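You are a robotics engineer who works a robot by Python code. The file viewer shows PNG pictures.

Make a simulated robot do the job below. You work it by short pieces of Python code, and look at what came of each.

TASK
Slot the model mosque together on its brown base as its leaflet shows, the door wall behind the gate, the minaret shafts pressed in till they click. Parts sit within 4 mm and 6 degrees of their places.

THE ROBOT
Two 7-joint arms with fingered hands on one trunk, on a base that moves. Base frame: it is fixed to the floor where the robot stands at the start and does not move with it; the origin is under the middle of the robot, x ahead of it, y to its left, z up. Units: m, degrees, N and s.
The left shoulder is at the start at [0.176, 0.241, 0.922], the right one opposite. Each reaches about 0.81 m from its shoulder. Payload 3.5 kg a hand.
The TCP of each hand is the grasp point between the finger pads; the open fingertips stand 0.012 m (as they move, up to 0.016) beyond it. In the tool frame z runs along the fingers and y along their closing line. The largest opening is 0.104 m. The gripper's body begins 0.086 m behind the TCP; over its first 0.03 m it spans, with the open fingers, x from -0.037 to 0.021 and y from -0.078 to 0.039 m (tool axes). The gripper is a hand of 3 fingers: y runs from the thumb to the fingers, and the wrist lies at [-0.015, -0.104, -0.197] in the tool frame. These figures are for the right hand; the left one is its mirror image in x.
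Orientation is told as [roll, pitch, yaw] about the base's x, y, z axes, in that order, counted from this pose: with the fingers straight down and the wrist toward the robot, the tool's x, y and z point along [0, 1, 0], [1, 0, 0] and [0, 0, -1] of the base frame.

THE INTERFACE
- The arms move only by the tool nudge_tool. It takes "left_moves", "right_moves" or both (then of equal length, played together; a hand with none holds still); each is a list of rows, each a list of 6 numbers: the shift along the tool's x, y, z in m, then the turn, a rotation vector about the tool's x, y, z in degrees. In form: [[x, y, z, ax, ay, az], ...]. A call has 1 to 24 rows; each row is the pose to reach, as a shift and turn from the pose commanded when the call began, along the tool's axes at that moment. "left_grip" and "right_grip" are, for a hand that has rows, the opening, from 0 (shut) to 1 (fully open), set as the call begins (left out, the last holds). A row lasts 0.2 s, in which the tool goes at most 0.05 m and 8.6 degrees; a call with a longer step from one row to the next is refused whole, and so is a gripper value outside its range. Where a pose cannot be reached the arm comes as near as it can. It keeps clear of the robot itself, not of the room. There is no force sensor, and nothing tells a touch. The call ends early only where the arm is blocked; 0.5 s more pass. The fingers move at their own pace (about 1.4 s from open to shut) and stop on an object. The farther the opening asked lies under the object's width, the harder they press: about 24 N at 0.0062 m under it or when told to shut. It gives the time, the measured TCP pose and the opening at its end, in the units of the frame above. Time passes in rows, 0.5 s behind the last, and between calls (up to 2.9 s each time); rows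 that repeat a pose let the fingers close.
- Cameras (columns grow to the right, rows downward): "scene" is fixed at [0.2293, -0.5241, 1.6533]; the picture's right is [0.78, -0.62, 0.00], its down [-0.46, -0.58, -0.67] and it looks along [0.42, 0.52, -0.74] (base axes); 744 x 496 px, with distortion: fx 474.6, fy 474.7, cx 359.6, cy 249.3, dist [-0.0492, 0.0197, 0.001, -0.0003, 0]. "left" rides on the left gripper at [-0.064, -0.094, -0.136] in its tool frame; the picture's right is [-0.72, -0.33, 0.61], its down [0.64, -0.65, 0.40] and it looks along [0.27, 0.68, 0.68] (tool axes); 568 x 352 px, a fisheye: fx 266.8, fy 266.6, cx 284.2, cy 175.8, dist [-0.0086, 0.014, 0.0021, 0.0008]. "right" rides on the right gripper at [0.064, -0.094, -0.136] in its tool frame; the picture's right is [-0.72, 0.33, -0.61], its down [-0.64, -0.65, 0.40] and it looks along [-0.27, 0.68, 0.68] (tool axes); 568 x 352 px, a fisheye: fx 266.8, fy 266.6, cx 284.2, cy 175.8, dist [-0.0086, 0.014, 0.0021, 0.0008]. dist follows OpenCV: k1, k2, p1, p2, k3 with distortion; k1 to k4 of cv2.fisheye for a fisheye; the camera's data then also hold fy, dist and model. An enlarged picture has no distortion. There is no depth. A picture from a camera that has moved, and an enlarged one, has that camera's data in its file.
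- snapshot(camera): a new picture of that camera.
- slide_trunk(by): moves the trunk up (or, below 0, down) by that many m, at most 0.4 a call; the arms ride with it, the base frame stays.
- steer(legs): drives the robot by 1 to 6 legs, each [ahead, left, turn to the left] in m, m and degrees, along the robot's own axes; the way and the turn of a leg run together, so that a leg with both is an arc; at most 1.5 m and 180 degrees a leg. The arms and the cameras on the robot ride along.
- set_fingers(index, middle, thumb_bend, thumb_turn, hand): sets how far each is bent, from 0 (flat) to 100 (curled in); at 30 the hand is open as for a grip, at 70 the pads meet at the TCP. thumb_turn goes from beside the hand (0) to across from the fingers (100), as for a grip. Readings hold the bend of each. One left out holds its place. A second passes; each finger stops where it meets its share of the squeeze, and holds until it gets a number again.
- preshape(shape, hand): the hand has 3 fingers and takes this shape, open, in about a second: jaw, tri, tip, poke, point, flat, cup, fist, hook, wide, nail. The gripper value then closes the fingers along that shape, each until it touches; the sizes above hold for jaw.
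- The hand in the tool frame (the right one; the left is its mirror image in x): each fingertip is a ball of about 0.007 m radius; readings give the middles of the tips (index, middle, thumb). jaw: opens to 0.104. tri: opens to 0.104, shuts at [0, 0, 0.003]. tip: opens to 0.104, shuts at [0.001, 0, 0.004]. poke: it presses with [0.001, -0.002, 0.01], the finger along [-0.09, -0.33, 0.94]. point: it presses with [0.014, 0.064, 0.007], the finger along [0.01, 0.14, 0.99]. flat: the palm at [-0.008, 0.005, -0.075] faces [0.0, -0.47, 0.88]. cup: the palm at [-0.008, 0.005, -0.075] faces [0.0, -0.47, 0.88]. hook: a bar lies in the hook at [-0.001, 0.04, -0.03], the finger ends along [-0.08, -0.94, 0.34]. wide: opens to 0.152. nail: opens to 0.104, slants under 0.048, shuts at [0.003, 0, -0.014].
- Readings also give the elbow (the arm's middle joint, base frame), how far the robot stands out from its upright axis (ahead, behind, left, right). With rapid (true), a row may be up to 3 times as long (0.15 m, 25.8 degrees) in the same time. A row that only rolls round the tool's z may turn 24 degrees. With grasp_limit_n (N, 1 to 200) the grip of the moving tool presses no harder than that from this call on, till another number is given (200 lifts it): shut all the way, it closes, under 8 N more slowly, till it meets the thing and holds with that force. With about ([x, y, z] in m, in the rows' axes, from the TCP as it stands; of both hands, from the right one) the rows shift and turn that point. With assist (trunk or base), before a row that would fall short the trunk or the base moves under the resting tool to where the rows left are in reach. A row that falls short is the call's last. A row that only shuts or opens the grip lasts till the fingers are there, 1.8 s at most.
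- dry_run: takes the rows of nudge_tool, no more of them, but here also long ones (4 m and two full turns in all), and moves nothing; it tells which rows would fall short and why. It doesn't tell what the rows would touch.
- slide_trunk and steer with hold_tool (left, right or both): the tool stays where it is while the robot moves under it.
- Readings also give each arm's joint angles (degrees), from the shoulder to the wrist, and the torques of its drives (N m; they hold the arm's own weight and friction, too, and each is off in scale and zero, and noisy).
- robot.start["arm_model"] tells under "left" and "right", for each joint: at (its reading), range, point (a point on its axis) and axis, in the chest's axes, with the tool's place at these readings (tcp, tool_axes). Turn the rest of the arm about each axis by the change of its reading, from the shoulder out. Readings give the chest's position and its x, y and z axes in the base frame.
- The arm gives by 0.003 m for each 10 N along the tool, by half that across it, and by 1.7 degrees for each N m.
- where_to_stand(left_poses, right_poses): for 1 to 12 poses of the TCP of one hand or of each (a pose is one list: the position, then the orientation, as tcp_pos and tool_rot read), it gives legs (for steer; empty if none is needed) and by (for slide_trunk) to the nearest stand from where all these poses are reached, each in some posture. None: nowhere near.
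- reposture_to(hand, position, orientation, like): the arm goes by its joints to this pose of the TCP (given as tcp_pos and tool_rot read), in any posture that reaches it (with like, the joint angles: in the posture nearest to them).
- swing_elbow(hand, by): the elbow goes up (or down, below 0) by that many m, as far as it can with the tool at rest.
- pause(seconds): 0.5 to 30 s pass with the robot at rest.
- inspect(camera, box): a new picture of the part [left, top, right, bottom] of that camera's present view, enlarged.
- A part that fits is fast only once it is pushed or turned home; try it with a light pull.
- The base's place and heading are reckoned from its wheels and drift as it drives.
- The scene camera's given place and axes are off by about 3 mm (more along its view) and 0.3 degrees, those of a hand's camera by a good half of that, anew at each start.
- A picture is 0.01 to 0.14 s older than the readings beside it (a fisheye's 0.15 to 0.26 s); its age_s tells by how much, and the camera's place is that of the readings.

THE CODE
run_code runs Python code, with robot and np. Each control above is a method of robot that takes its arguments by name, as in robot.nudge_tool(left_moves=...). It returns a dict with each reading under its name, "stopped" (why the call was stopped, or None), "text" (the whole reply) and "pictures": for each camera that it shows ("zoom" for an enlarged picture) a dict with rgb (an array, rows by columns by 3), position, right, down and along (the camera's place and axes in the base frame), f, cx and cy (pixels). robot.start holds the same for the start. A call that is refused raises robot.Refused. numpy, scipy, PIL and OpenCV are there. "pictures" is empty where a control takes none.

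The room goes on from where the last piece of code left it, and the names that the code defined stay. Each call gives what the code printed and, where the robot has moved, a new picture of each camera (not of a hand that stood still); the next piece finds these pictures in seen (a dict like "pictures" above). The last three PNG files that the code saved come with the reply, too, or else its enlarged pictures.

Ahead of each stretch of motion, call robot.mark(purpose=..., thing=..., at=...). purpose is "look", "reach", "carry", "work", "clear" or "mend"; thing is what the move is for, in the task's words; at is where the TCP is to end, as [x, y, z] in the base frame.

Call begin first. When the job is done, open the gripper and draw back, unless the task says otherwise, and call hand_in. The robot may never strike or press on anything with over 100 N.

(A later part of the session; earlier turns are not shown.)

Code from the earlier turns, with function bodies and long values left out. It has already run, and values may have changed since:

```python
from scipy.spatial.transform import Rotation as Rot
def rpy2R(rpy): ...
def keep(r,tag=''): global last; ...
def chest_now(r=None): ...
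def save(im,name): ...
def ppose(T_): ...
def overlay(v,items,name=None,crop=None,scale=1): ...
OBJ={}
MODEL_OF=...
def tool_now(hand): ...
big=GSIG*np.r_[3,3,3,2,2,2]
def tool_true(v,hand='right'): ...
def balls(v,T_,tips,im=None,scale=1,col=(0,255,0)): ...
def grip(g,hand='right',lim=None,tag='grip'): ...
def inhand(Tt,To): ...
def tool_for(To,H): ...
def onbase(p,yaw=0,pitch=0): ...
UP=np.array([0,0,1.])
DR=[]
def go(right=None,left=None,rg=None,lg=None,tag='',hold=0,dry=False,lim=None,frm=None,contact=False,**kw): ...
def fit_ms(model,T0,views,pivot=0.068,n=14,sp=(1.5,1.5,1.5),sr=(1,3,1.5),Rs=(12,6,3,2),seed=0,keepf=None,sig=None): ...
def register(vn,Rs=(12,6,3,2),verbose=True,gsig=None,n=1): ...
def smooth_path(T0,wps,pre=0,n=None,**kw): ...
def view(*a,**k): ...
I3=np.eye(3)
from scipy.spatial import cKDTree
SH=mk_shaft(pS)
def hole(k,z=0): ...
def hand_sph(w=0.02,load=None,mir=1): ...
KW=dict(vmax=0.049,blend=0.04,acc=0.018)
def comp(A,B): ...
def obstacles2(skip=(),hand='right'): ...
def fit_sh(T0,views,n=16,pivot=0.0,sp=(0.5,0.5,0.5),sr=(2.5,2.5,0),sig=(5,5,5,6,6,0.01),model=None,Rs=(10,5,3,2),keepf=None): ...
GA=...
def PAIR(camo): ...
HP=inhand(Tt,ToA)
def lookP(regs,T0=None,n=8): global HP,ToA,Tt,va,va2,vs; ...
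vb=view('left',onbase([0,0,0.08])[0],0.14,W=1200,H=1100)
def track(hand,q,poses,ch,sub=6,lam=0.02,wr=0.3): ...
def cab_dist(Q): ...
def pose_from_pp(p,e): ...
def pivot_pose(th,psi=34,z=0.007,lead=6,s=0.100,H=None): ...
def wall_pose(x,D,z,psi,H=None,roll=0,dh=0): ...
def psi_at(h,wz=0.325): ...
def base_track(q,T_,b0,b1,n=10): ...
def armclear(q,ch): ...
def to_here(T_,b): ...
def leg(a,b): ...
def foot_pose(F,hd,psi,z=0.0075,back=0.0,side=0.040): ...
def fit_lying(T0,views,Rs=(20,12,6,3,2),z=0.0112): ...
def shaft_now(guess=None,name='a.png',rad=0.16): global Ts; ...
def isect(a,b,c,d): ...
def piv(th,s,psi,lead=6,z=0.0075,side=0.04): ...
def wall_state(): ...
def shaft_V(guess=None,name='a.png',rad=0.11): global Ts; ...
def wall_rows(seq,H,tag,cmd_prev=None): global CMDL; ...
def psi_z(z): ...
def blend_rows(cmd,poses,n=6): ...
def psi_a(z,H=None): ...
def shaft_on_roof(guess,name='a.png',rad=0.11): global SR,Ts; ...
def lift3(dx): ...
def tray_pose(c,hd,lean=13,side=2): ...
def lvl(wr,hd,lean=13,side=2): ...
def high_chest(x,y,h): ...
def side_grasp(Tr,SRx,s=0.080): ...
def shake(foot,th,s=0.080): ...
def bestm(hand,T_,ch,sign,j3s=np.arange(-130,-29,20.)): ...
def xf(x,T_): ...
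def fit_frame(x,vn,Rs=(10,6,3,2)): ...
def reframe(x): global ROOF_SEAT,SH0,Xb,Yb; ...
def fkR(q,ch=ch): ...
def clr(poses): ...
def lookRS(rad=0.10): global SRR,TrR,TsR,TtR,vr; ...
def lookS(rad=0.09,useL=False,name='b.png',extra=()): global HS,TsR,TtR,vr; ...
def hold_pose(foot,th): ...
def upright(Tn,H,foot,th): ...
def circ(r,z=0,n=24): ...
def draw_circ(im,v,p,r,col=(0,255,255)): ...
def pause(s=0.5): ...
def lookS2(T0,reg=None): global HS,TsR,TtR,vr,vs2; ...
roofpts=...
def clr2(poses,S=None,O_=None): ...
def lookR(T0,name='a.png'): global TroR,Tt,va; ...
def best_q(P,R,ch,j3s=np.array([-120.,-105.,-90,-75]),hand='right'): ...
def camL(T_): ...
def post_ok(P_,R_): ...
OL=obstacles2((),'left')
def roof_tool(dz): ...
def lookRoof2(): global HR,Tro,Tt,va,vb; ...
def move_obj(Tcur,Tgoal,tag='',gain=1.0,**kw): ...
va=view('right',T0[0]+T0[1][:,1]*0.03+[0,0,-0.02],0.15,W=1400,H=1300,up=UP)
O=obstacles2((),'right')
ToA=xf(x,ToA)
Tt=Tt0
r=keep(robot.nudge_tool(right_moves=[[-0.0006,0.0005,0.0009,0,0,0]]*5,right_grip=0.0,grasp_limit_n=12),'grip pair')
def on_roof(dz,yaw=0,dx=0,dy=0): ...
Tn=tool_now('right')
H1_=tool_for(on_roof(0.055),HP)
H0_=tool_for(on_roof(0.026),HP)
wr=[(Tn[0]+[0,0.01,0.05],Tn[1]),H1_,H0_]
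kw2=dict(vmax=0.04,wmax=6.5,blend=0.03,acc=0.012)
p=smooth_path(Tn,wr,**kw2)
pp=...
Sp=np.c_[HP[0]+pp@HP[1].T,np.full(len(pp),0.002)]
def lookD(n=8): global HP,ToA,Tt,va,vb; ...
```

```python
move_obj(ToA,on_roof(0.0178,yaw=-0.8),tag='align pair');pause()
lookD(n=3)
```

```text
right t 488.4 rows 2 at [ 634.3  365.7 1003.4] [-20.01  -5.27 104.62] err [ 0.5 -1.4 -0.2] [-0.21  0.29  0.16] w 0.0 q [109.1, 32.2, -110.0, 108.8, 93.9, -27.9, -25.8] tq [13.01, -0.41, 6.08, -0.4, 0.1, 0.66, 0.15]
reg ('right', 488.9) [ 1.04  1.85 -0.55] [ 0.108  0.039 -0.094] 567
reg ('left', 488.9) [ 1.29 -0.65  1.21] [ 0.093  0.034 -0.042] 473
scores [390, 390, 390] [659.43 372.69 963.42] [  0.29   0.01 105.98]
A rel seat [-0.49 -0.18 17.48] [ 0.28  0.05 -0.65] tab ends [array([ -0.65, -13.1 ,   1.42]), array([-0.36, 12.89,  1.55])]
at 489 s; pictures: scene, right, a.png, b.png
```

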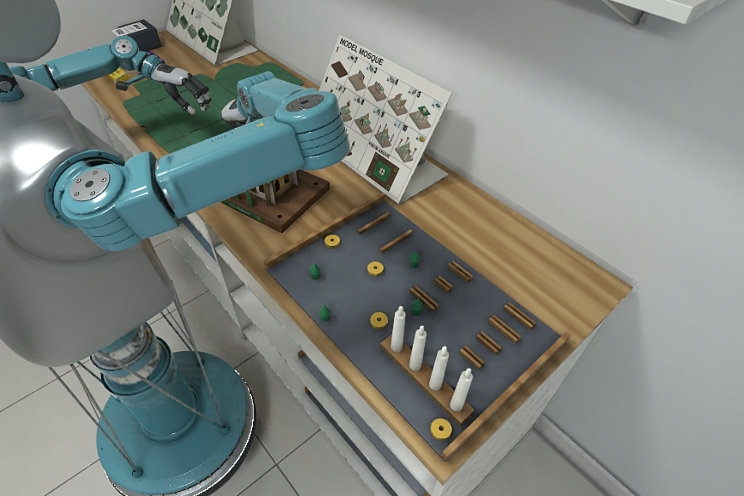

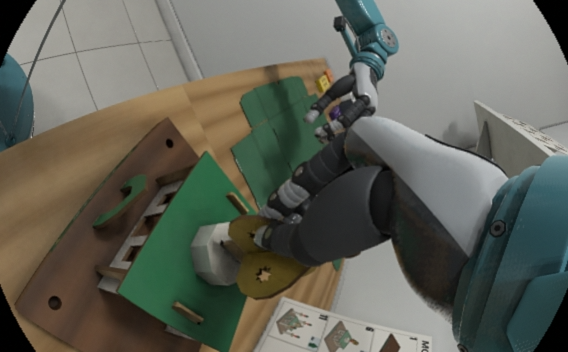

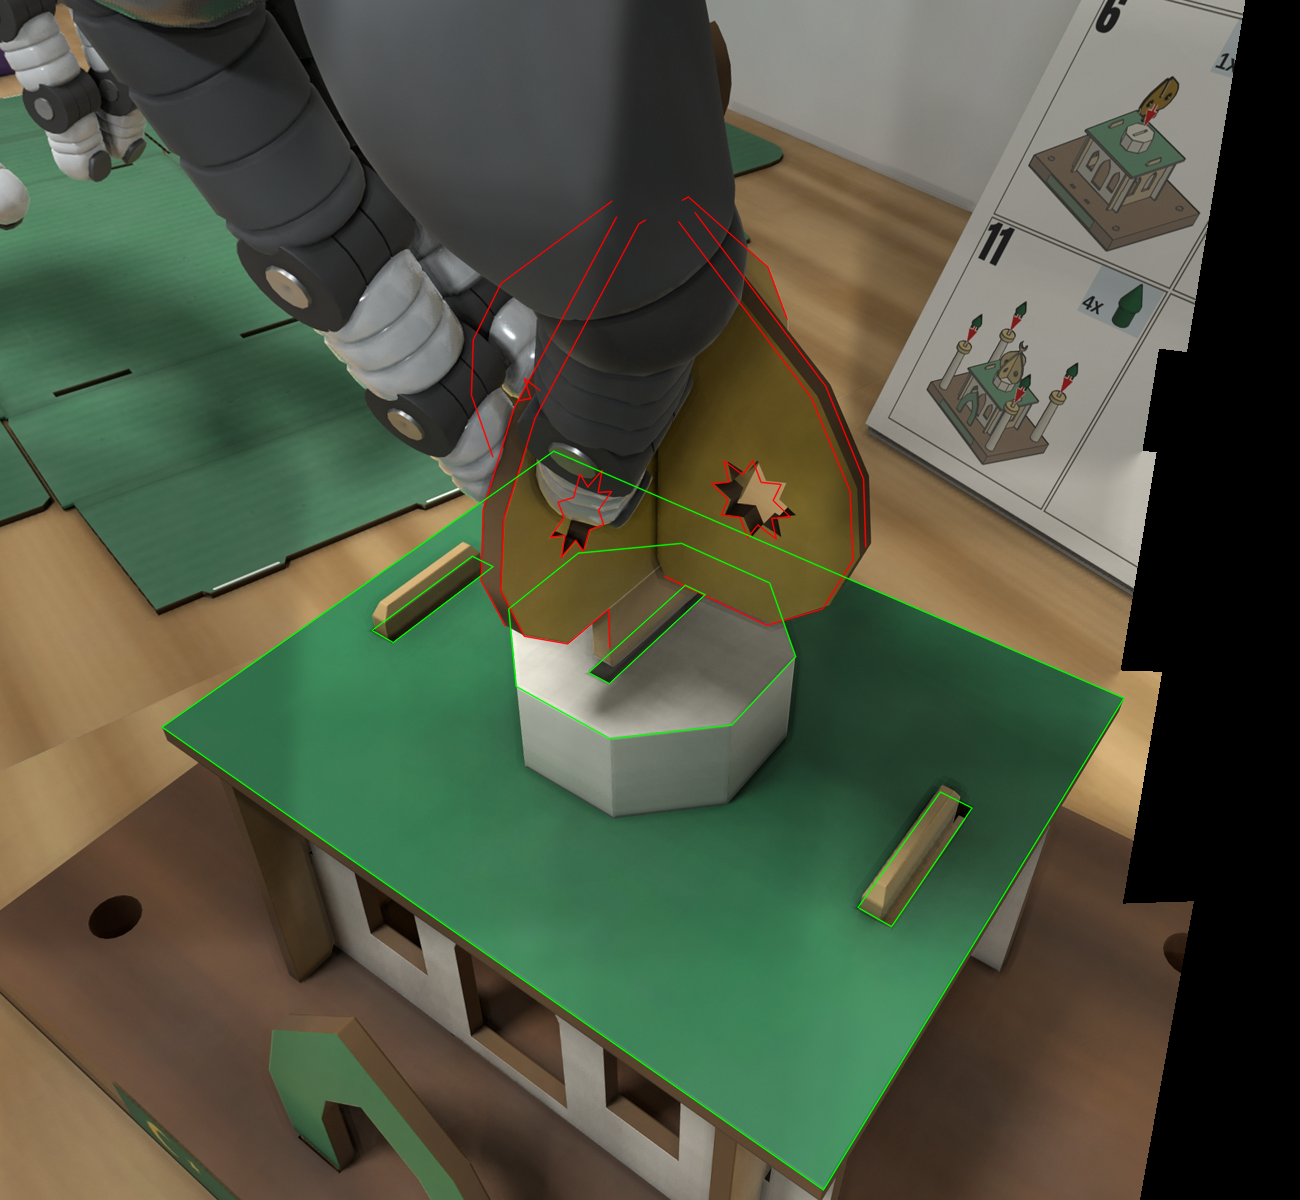

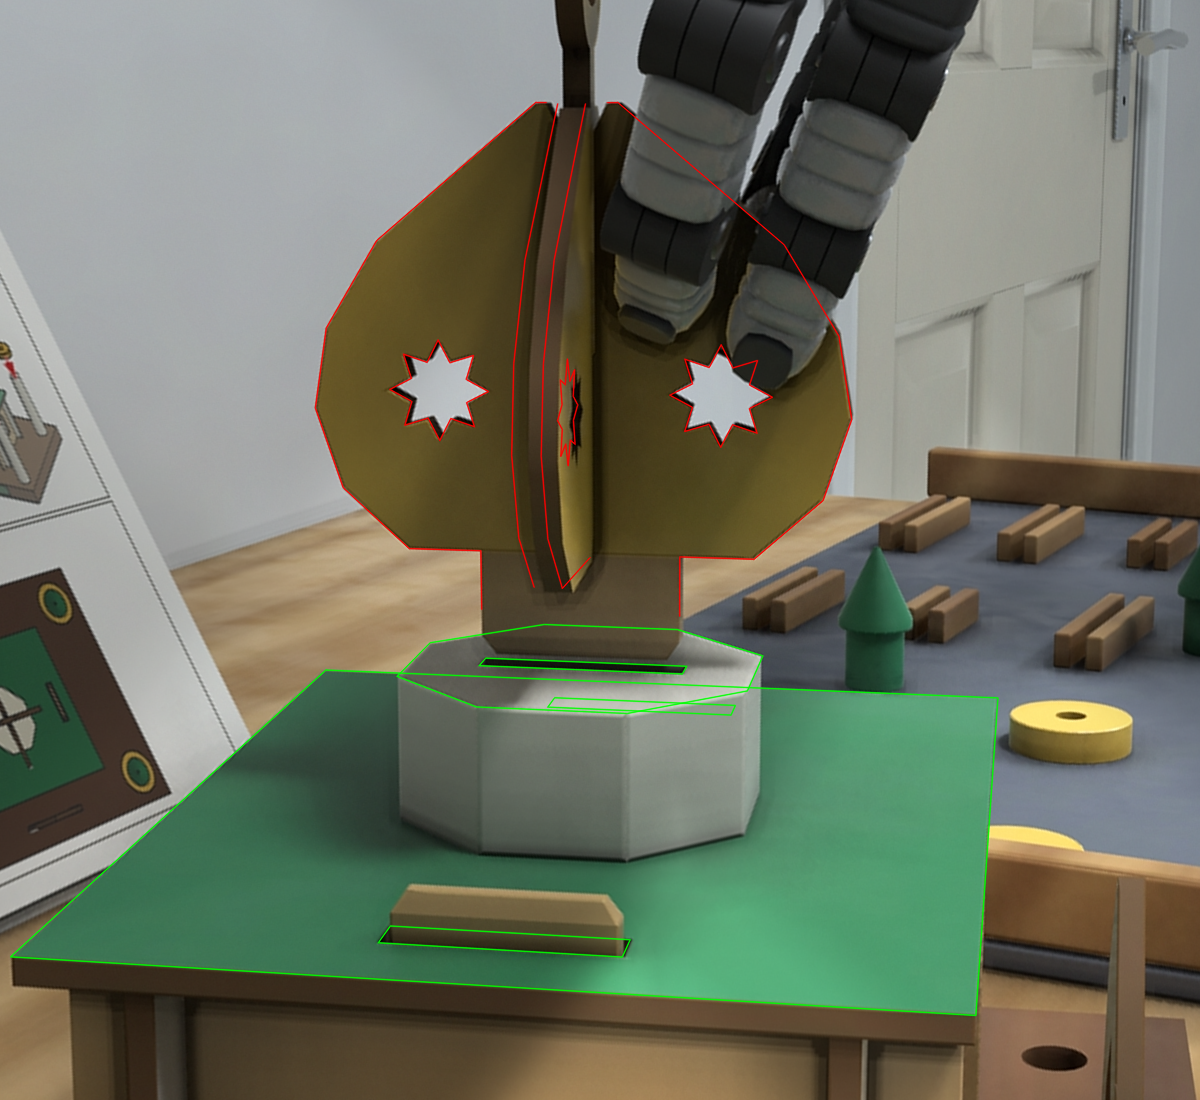

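```python
move_obj(ToA,on_roof(0.0095,yaw=-0.8,dy=0.0001),tag='enter pair',vmax=0.003,acc=0.002)
lookD(n=3)
```

```text
right t 490.0 rows 3 at [635.  369.  994.1] [-20.39  -5.48 104.18] err [ 1.5  2.6 -1.3] [ 0.18 -0.04 -0.33] w 0.0 q [108.5, 31.9, -111.0, 109.2, 90.3, -26.3, -22.8] tq [12.78, -0.01, 6.18, -0.45, 0.11, 0.58, 0.11]
reg ('right', 490.0) [ 0.57 -0.27  0.77] [ 0.173  0.057 -0.094] 563
reg ('left', 490.0) [ 1.46 -0.23  1.27] [ 0.084  0.075 -0.073] 452
scores [397, 396, 396] [659.64 373.56 955.24] [  0.81  -0.14 105.45]
A rel seat [ 0.27 -0.63  9.3 ] [ 0.81 -0.11 -1.19] tab ends [array([  0.04, -13.4 ,  -6.89]), array([ 0.58, 12.59, -6.52])]
at 490 s; pictures: scene, right, a.png, b.png
```

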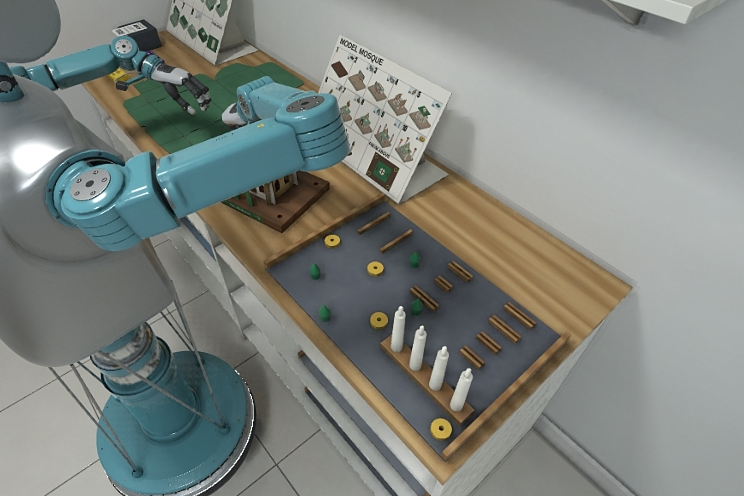

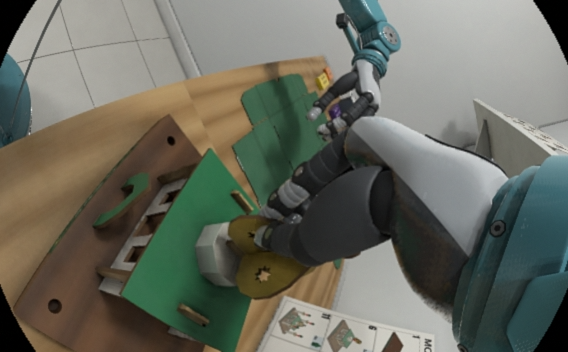

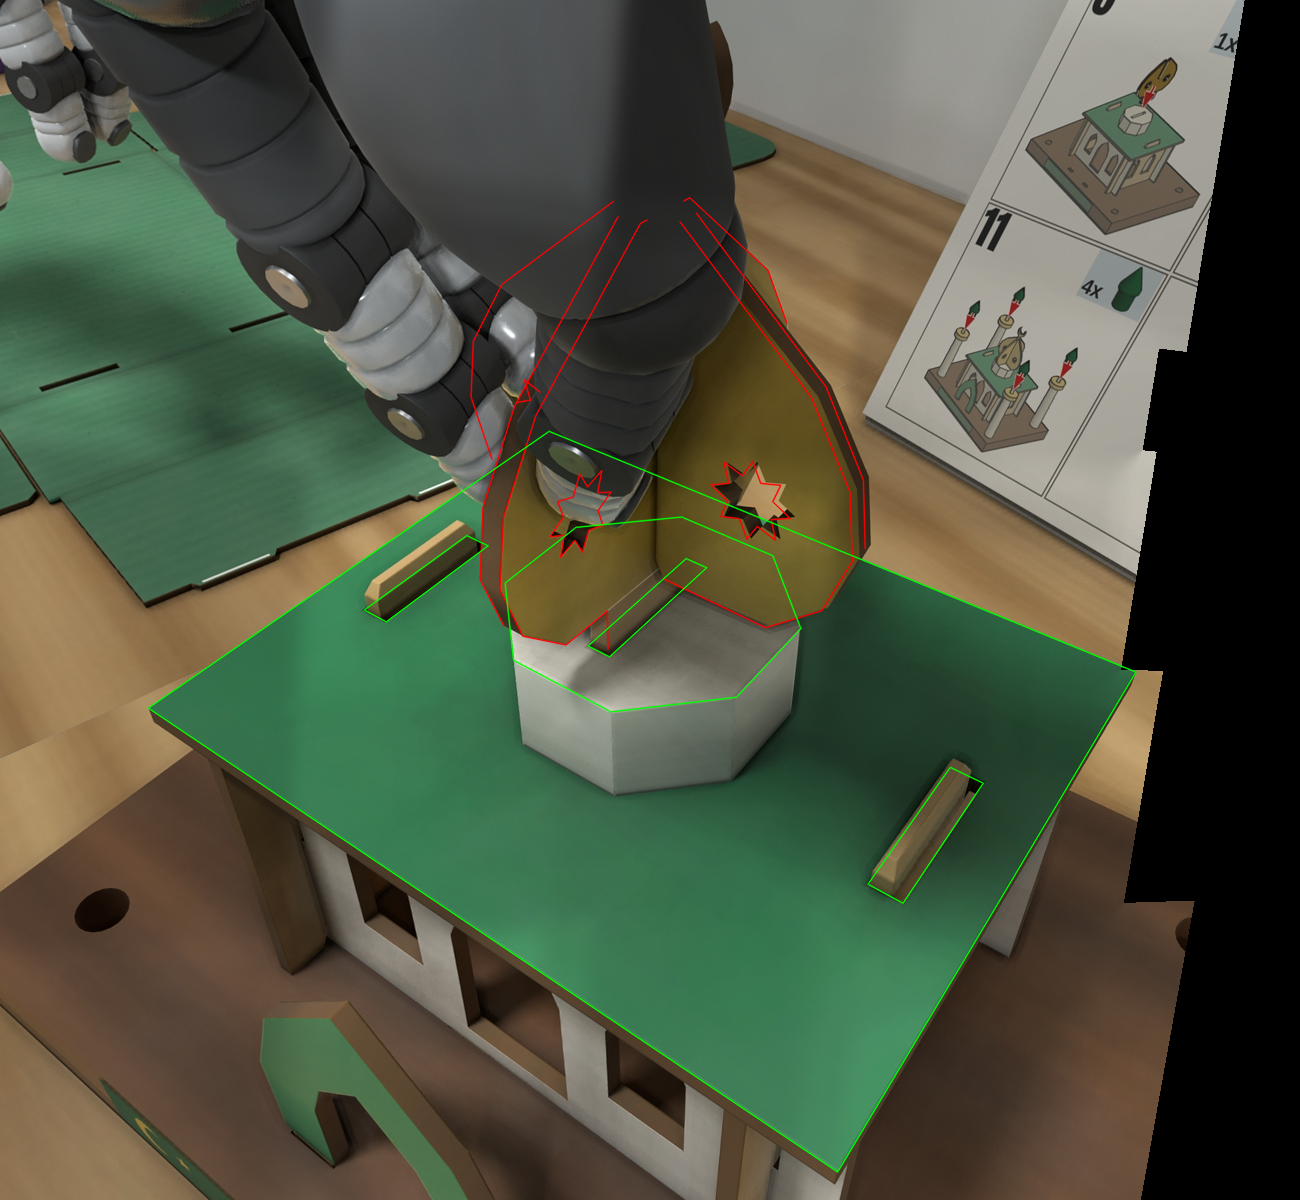

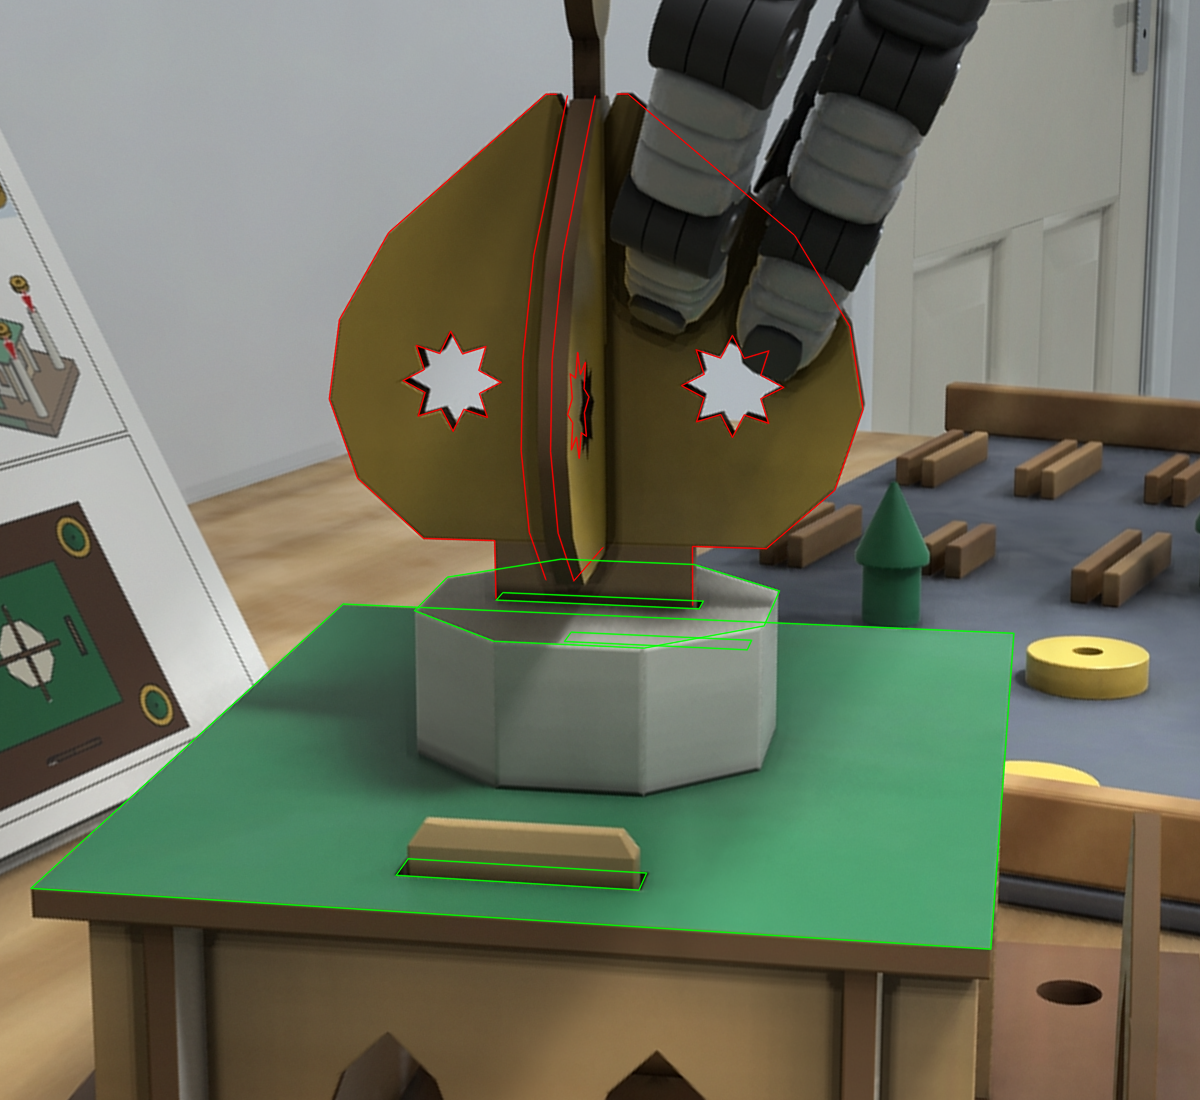

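```python
move_obj(ToA,on_roof(0.0006,yaw=-1.0,dy=0.0),tag='seat pair',vmax=0.003,acc=0.002)
lookD(n=3)
r_=inhand(on_roof(0),ToA)
if r_[0][2]<0.0025:
    grip(0.22);
    HP_=HP;Tkeep=ToA
    va=view('right',ToA[0]+UP*-0.0,0.12,W=1300,H=1200,up=UP);vb=view('left',ToA[0]+UP*0.02,0.09,W=1200,H=1100,up=UP)
    register([(va,['roofP','base'])],gsig=big);register([(vb,['roofP'])],gsig=big,n=4);Tt=tool_true(va)
    ToA=fit_ms('domeA',on_roof(0),[va,vb],pivot=0.0,n=8,sp=(.5,.5,.3),sr=(1,1,2),Rs=(10,5,3,2));print('A rel',*ppose(inhand(on_roof(0),ToA)))
    ToB=fit_ms('domeB',on_roof(0,yaw=93),[va,vb],pivot=0.0,n=10,sp=(.5,.5,.3),sr=(1,1,3),Rs=(10,5,3,2));print('B rel',*ppose(inhand(on_roof(0,yaw=90),ToB)))
    it=[('domeA',ToA),('domeB',ToB,(0,255,255)),('roof',OBJ['roofP'],(0,255,0))];overlay(va,it,'a.png');overlay(vb,it,'b.png')
```

```text
right t 491.1 rows 4 at [632.7 368.3 986.6] [-21.09  -5.46 104.38] err [-1.3 -0.1  1.5] [ 0.04  0.12 -0.06] w 0.0 q [107.8, 31.8, -111.9, 109.7, 86.4, -25.2, -20.2] tq [12.9, 0.42, 5.73, -0.07, 0.0, 0.66, 0.13]
reg ('right', 491.1) [ 1.16  0.23 -0.28] [ 0.174 -0.03  -0.159] 552
reg ('left', 491.1) [ 1.54 -0.33  1.54] [ 0.079  0.098 -0.092] 446
scores [380, 380, 380] [659.2  373.36 947.66] [ -0.85   0.05 105.51]
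A rel seat [ 0.2  -0.16  1.72] [-0.86  0.08 -1.12] tab ends [array([ -0.08, -13.39, -14.09]), array([  0.43,  12.6 , -14.48])]
t 492.5 w 0.021 [61.0, 61.0, 62.0, 100.0] [[0.0059, 0.018, 0.0043], [-0.0104, 0.0181, 0.0048], [0.0009, -0.0196, 0.0025]] [0.6345, 0.3671, 0.9866] [-21.1, -5.5, 104.4]
reg ('right', 492.5) [ 1.13  0.13 -1.47] [ 0.195 -0.026 -0.145] 545
reg ('left', 492.5) [ 1.35 -1.14  1.25] [ 0.099  0.048 -0.019] 423
scores [381, 381, 381, 381, 381, 381] [658.9  372.97 945.93] [ -0.05  -0.05 106.27]
A rel [-0.08  0.24 -0.01] [-0.05 -0.02 -0.36]
scores [358, 358, 358, 358, 358, 358] [659.11 373.46 945.85] [  -0.45    0.03 -161.39]
B rel [-0.1  -0.32 -0.09] [-0.42  0.04  1.98]
at 493 s; pictures: scene, right, a.png, b.png
```

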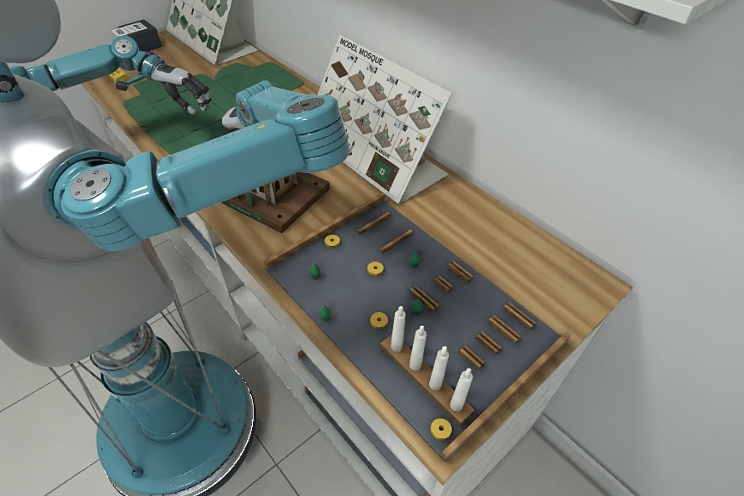

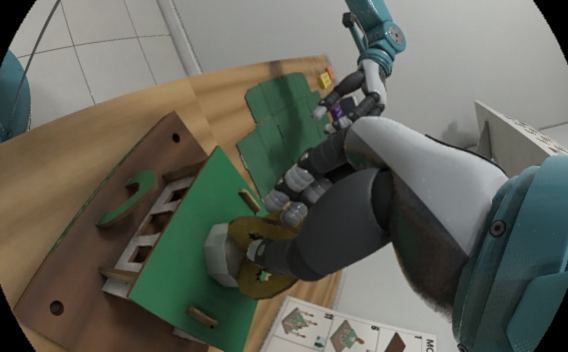

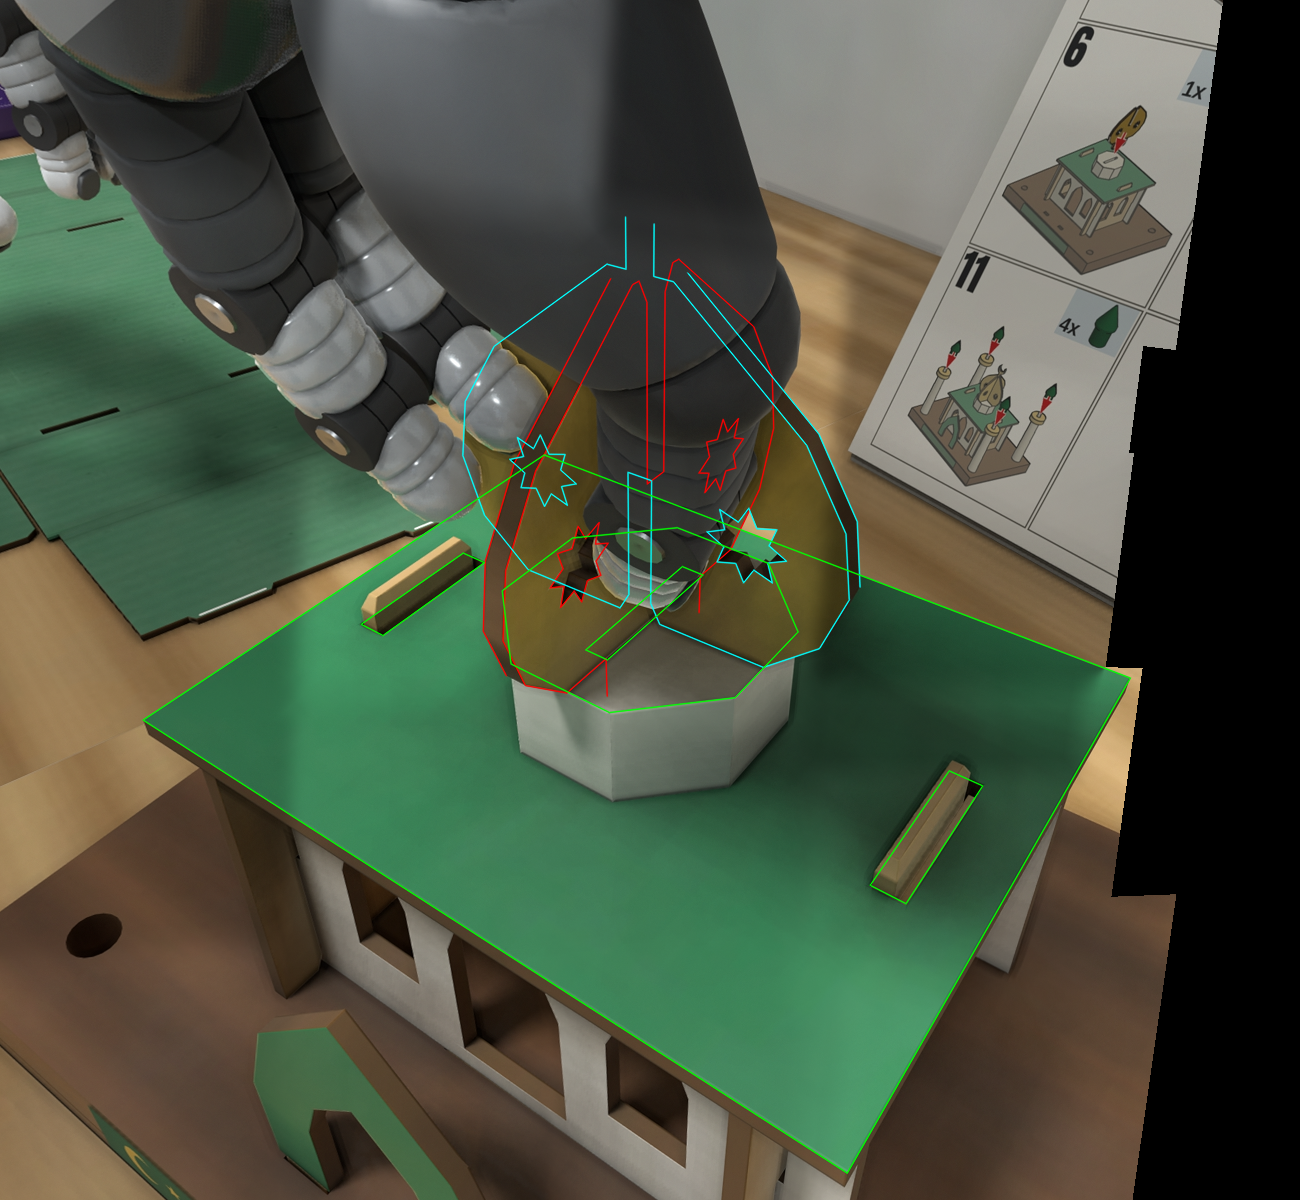

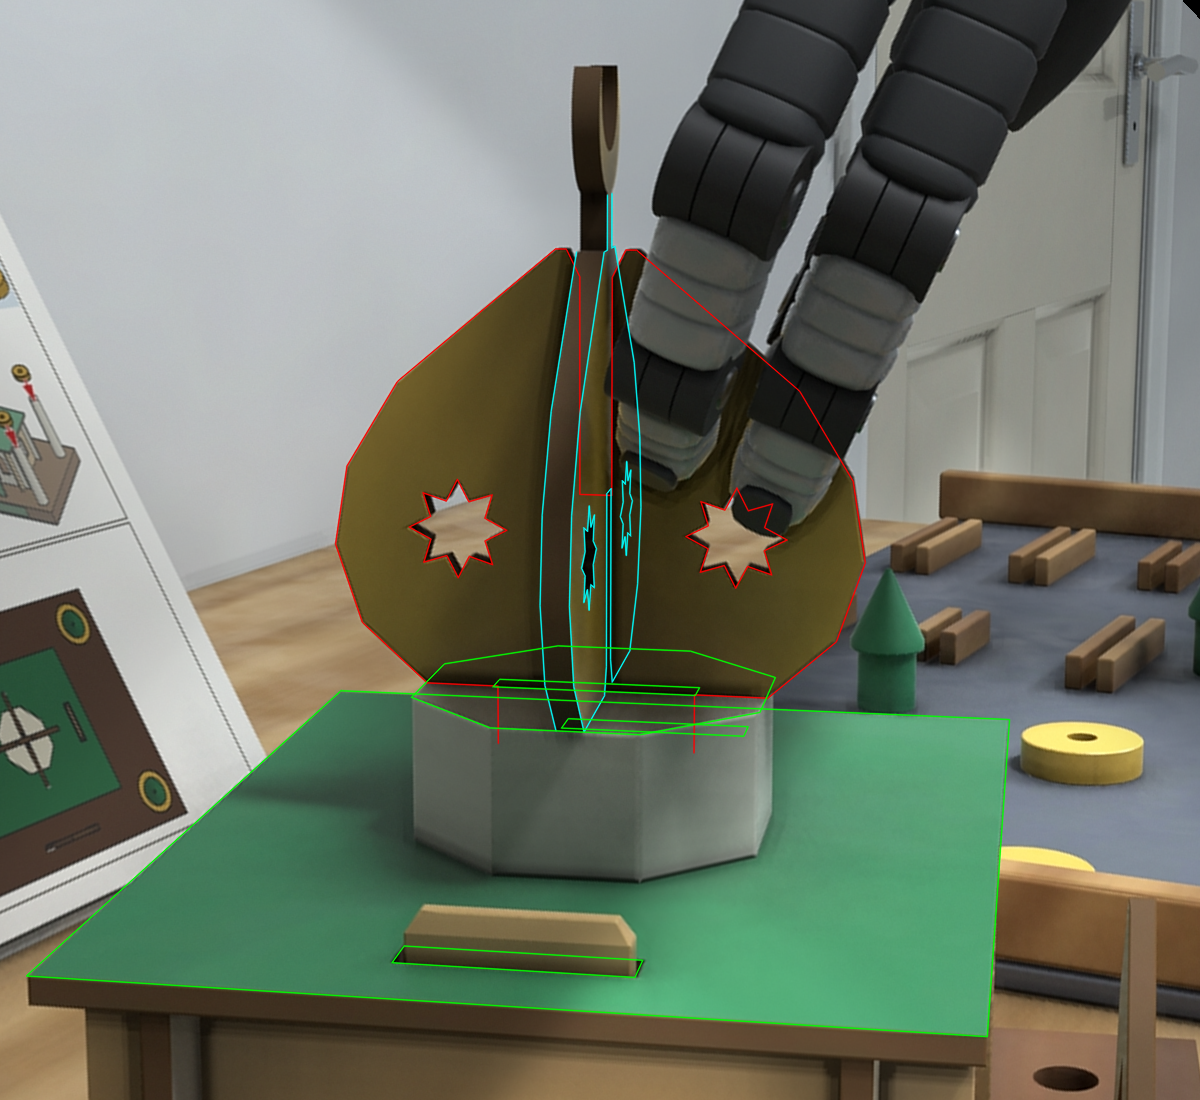

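```python
OBJ['domeAP']=ToA;OBJ['domeBP']=ToB;MODEL_OF['domeAP']='domeA';MODEL_OF['domeBP']='domeB';MODEL_OF['sh0']=MODEL_OF['sh1']
PINXY=np.array([-0.0023,0.0013,0])
def pin_pose(foot,yaw,dz=0):
    R_=rpy2R([0,0,yaw]);return np.array(foot)+[0,0,0.1225+dz]-R_@PINXY,R_
def mkO(skip=()):
    O_=obstacles2(skip,'right');O_['roof']=cKDTree(OBJ['roofP'][0]+roofpts@OBJ['roofP'][1].T)
    D=[]
    for z,r in [(0.005,.03),(0.015,.037),(0.025,.04),(0.035,.038),(0.045,.031),(0.055,.019),(0.065,.007),(0.075,.007),(0.085,.011),(0.095,.009)]:
        for a in np.linspace(-r,r,11): D+=[[a,0,z],[0,a,z]]
    O_['dome']=cKDTree(OBJ['domeAP'][0]+np.array(D)@OBJ['domeAP'][1].T)
    O_['leaflet']=OL['leaflet']
    return O_
O=mkO();print(O.keys())
ch=chest_now()
for n,yaws in [('sh0',(10,25,40)),('sh3',(10,25,40))]:
    for y in yaws:
        T_=pin_pose(OBJ[n][0],y);print(n,y,np.round(best_q(*T_,ch,j3s=np.array([-110.]))[0]),clr2([T_],hand_sph(0.024)))
for k in 'ABCD':
    for y in (40,60,80):
        T_=pin_pose(hole(k,0),y);print(k,y,np.round(best_q(*T_,ch,j3s=np.array([-105.]))[0]),np.round(best_q(T_[0]+[0,0,.11],T_[1],ch,j3s=np.array([-105.]))[0]),clr2([T_],hand_sph(0.024)))
Tn=tool_now('right');H_=pin_pose(OBJ['sh0'][0],25,0.03)
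wr=[(Tn[0]-Tn[1][:,2]*0.06,Tn[1]),(np.array([0.60,0.10,1.04]),rpy2R([-8,-2,65])),(H_[0]+[0,0.01,0.015],H_[1]),H_]
p=smooth_path(Tn,wr,**KW);o=track('right',last['right_joint angles'],p,ch);print(len(p),clr2(smooth_path(Tn,wr,n=70,**KW),hand_sph(0.024)),[np.round(x[0]).astype(int).tolist() for x in o[::4]+[o[-1]]],max(x[1] for x in o))
```

```text
dict_keys(['house', 'gate', 'dome', 'rg0', 'cp0', 'sh1', 'rg1', 'cp1', 'sh2', 'rg2', 'cp2', 'sh3', 'rg3', 'cp3', 'sh0', 'lefthand', 'base', 'rim', 'roof', 'leaflet'])
sh0 10 [ 118.  119. -110.  112.   84.  -55.   -7.] {'sh1': (34, 0), 'sh0': (5, 0)}
sh0 25 [ 118.  116. -110.  105.   99.  -58.  -30.] {'sh1': (33, 0), 'sh0': (5, 0)}
sh0 40 [ 116.  112. -110.   97.  111.  -63.  -51.] {'sh1': (28, 0), 'sh2': (73, 0), 'sh0': (5, 0)}
sh3 10 [ 120.  110. -110.   71.  108.  -61.  -45.] {'sh1': (77, 0), 'sh2': (27, 0), 'sh3': (5, 0)}
sh3 25 [ 113.  103. -110.   59.  123.  -67.  -68.] {'sh1': (73, 0), 'sh2': (23, 0), 'sh3': (5, 0)}
sh3 40 [ 104.   94. -110.   43.  136.  -78.  -89.] {'sh1': (68, 0), 'sh2': (19, 0), 'sh3': (5, 0)}
A 40 [ 101.   -3. -105.   71.   68.  -52.   56.] [ 116.   -3. -105.   70.   86.  -55.   49.] {'house': (41, 0), 'dome': (54, 0), 'lefthand': (71, 0), 'roof': (42, 0)}
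A 60 [ 100.   -1. -105.   67.   85.  -42.   24.] [ 114.   -1. -105.   66.  101.  -48.   18.] {'house': (38, 0), 'dome': (46, 0), 'lefthand': (60, 0), 'roof': (39, 0)}
A 80 [  99.   -2. -105.   57.  111.  -43.  -18.] [ 112.   -2. -105.   56.  123.  -50.  -19.] {'house': (36, 0), 'dome': (49, 0), 'lefthand': (53, 0), 'roof': (37, 0)}
B 40 [ 101.   33. -105.   92.   70.  -46.   39.] [ 116.   32. -105.   91.   86.  -52.   33.] {'house': (42, 0), 'roof': (42, 0)}
B 60 [ 101.   33. -105.   84.   94.  -40.    0.] [ 114.   33. -105.   84.  106.  -49.   -2.] {'house': (38, 0), 'roof': (38, 0)}
B 80 [ 100.   30. -105.   73.  120.  -47.  -39.] [ 113.   29. -105.   72.  126.  -56.  -37.] {'house': (35, 0), 'dome': (78, 0), 'roof': (35, 0)}
C 40 [ 101.   48. -105.  130.   51.  -59.   64.] [ 122.   48. -105.  129.   75.  -60.   58.] {'house': (35, 0), 'gate': (71, 0), 'dome': (61, 0), 'roof': (35, 0)}
C 60 [ 101.   52. -105.  124.   67.  -46.   32.] [ 121.   51. -105.  124.   89.  -51.   26.] {'house': (34, 0), 'gate': (68, 0), 'dome': (59, 0), 'roof': (34, 0)}
C 80 [ 102.   51. -105.  117.   92.  -42.   -7.] [ 119.   51. -105.  116.  110.  -50.  -10.] {'house': (35, 0), 'gate': (66, 0), 'dome': (57, 0), 'roof': (35, 0)}
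D 40 [ 104.    3. -105.  109.   53.  -68.   87.] [ 127.    3. -105.  108.   77.  -60.   83.] {'house': (43, 0), 'gate': (78, 0), 'dome': (78, 0), 'roof': (44, 0)}
D 60 [ 103.    9. -105.  108.   57.  -53.   64.] [ 125.    9. -105.  108.   82.  -48.   58.] {'house': (47, 0), 'gate': (73, 0), 'roof': (47, 0)}
D 80 [ 103.   11. -105.  104.   73.  -42.   31.] [ 122.   11. -105.  103.   98.  -41.   23.] {'house': (42, 0), 'gate': (69, 0), 'dome': (77, 0), 'roof': (43, 0)}
16 {'house': (52, 0), 'gate': (74, 0), 'dome': (7, 0), 'sh1': (41, 69), 'sh0': (15, 69), 'roof': (30, 0)} [[109, 32, -111, 111, 87, -26, -19], [121, 57, -114, 130, 85, -36, -5], [128, 93, -116, 134, 92, -55, -10], [128, 115, -109, 117, 95, -68, -22], [128, 117, -110, 106, 95, -68, -28]] 0.00019184804690273083
at 493 s; pictures: none, as the robot has not moved
```

```python
def lookPin(n,others,name='a.png',T0=None):
    """register on the holder's parts, fit shaft n, give the tool's true pose"""
    global va,Tt
    T0=T0 or OBJ[n]
    va=view('right',T0[0]+[0,0,0.075],0.10,W=1300,H=1200,up=UP);va['occ']=False
    register([(va,others)],gsig=big);Tt=tool_true(va)
    Ts=fit_sh(T0,[va],n=5,pivot=0.0,sp=(0.4,0.4,0.2),sr=(0.7,0.7,0),sig=(1,1,.5,2,2,0.01))
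    pin=Ts[0]+Ts[1][:,2]*0.119;print('pin in tool',np.round(Tt[1].T@(pin-Tt[0])*1000,1),'foot off',np.round((Ts[0]-T0[0])*1000,1),'axis',np.round(Ts[1][:,2],3))
    save(balls(va,Tt,np.array(last['right_fingertips']),overlay(va,[(SH,Ts,(255,0,255))]+[(MODEL_OF[k],OBJ[k],(0,255,0)) for k in others if k!=n])),name);return Ts
robot.mark(purpose='reach',thing='minaret shaft',at=[float(x) for x in pin_pose(OBJ['sh0'][0],25)[0]])
DR.clear();go(right=wr,tag='to sh0',**KW);pause()
Ts=lookPin('sh0',['sh0','sh1','rg2','cp1'])
```

```text
right t 496.1 rows 16 at [ 591.9 -204.9  995.6] [ 0.   -0.39 25.02] err [ 5.4 -1.3 -1.2] [ 0.17 -0.35  0.02] w 0.0213 q [128.6, 117.2, -110.3, 104.9, 95.4, -68.0, -28.0] tq [1.13, -6.19, 5.98, 1.61, 0.23, 0.4, 0.2]
reg ('right', 496.6) [-2.21 -0.   -0.06] [ 0.025  0.011 -0.056] 395
scores [128, 128, 128, 128, 37] [ 588.83 -205.14  844.29] [-0.04 -0.04  0.31]
pin in tool [-0.1 -2.3 32.2] foot off [ 0.2 -0.1 -0. ] axis [-0.001  0.001  1.   ]
at 497 s; pictures: scene, right, a.png
```

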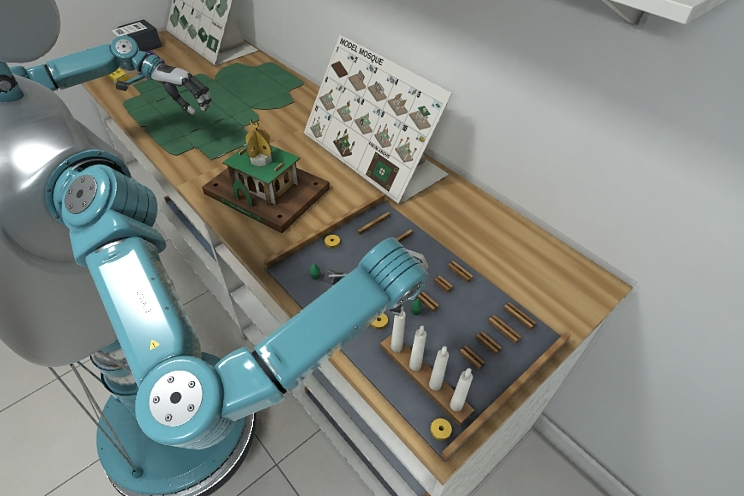

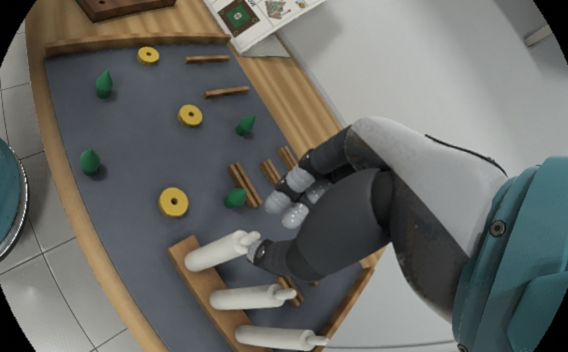

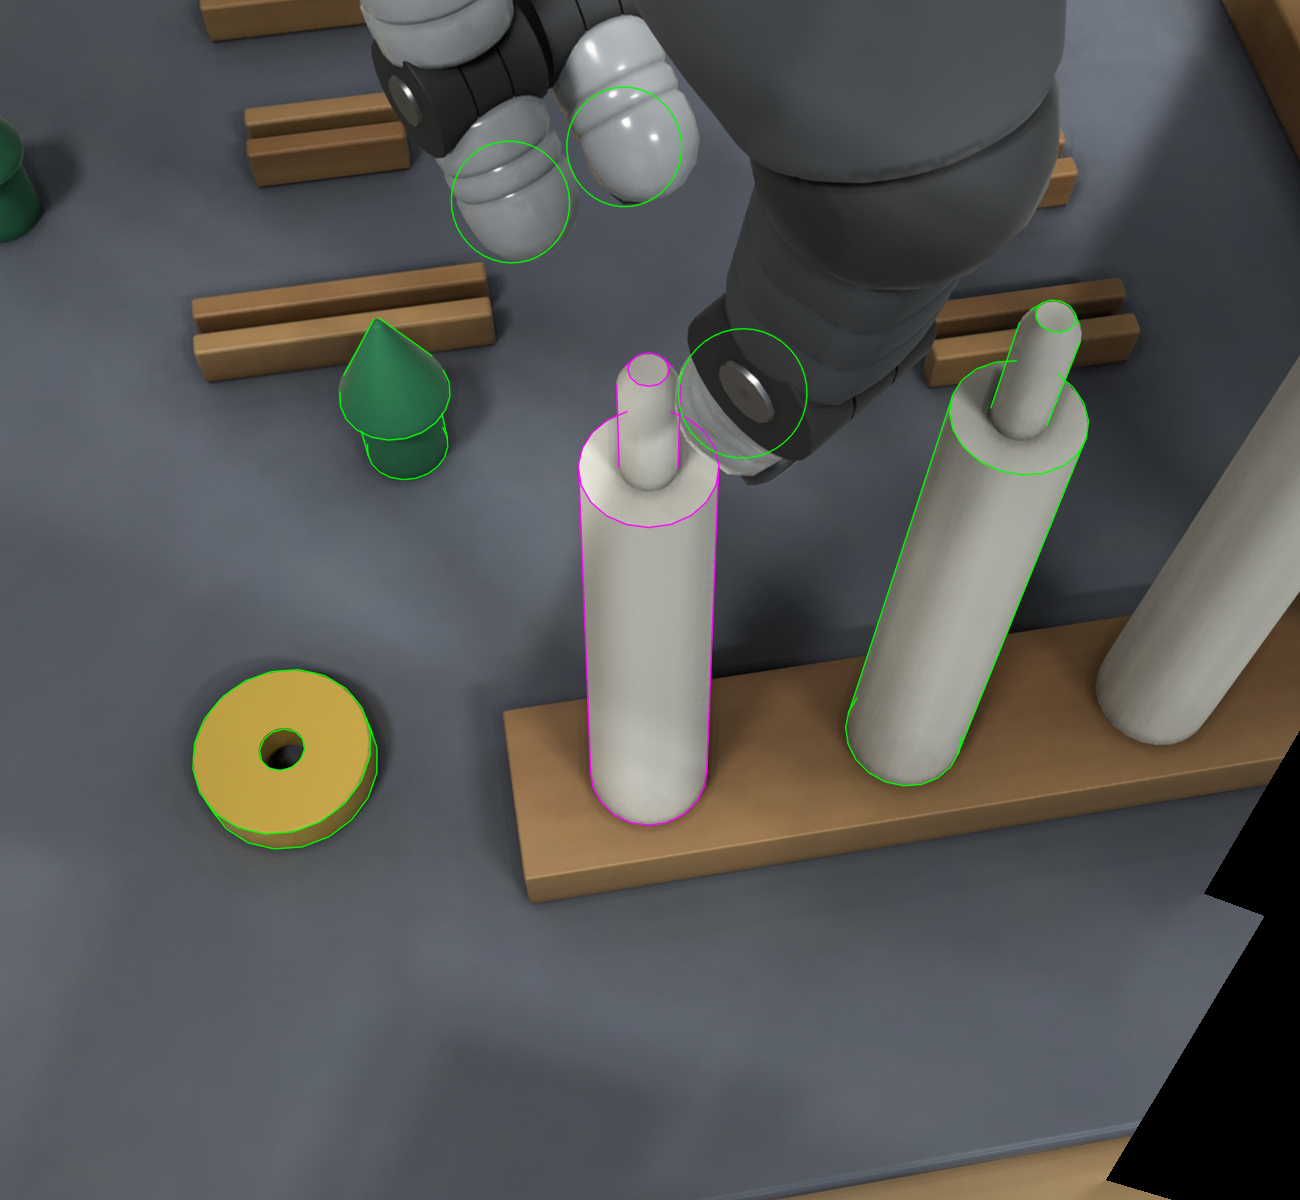

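```python
PINXY=np.array([-0.0026,0.0013,0])
def to_true(Tgoal,tag='',mid=None,**kw):
    """go to a pose given in the registered frame (Tt is the present true pose)"""
    Tn=tool_now('right');f=lambda T_:(T_[0]+(Tn[0]-Tt[0]),T_[1]@Tt[1].T@Tn[1])
    return go(right=[f(t) for t in (mid or [])+[Tgoal]],frm=Tn,tag=tag,**(dict(vmax=0.012,acc=0.005,blend=0.008)|kw))
G_=pin_pose(Ts[0],25)
to_true(G_,'down sh0',mid=[(G_[0]+[0,0,0.016],G_[1])])
Ts=lookPin('sh0',['sh1','rg2','cp1'])
```

```text
right t 497.8 rows 4 at [ 587.9 -203.9  966.7] [ 0.09  0.26 25.05] err [-0.9 -0.6 -0.2] [-0.    0.28 -0.01] w 0.0213 q [128.5, 118.6, -114.3, 105.1, 94.3, -64.8, -29.4] tq [0.8, -6.08, 5.29, 1.91, 0.23, 0.5, 0.2]
reg ('right', 497.8) [-2.25  0.78  1.44] [ 0.016  0.047 -0.044] 269
scores [127, 127, 127, 127, 29] [ 589.09 -205.15  843.71] [-0.    0.03  0.31]
pin in tool [-3.4  2.5  5.3] foot off [ 0.4 -0.1 -0.6] axis [0.001 0.    1.   ]
at 498 s; pictures: scene, right, a.png
```

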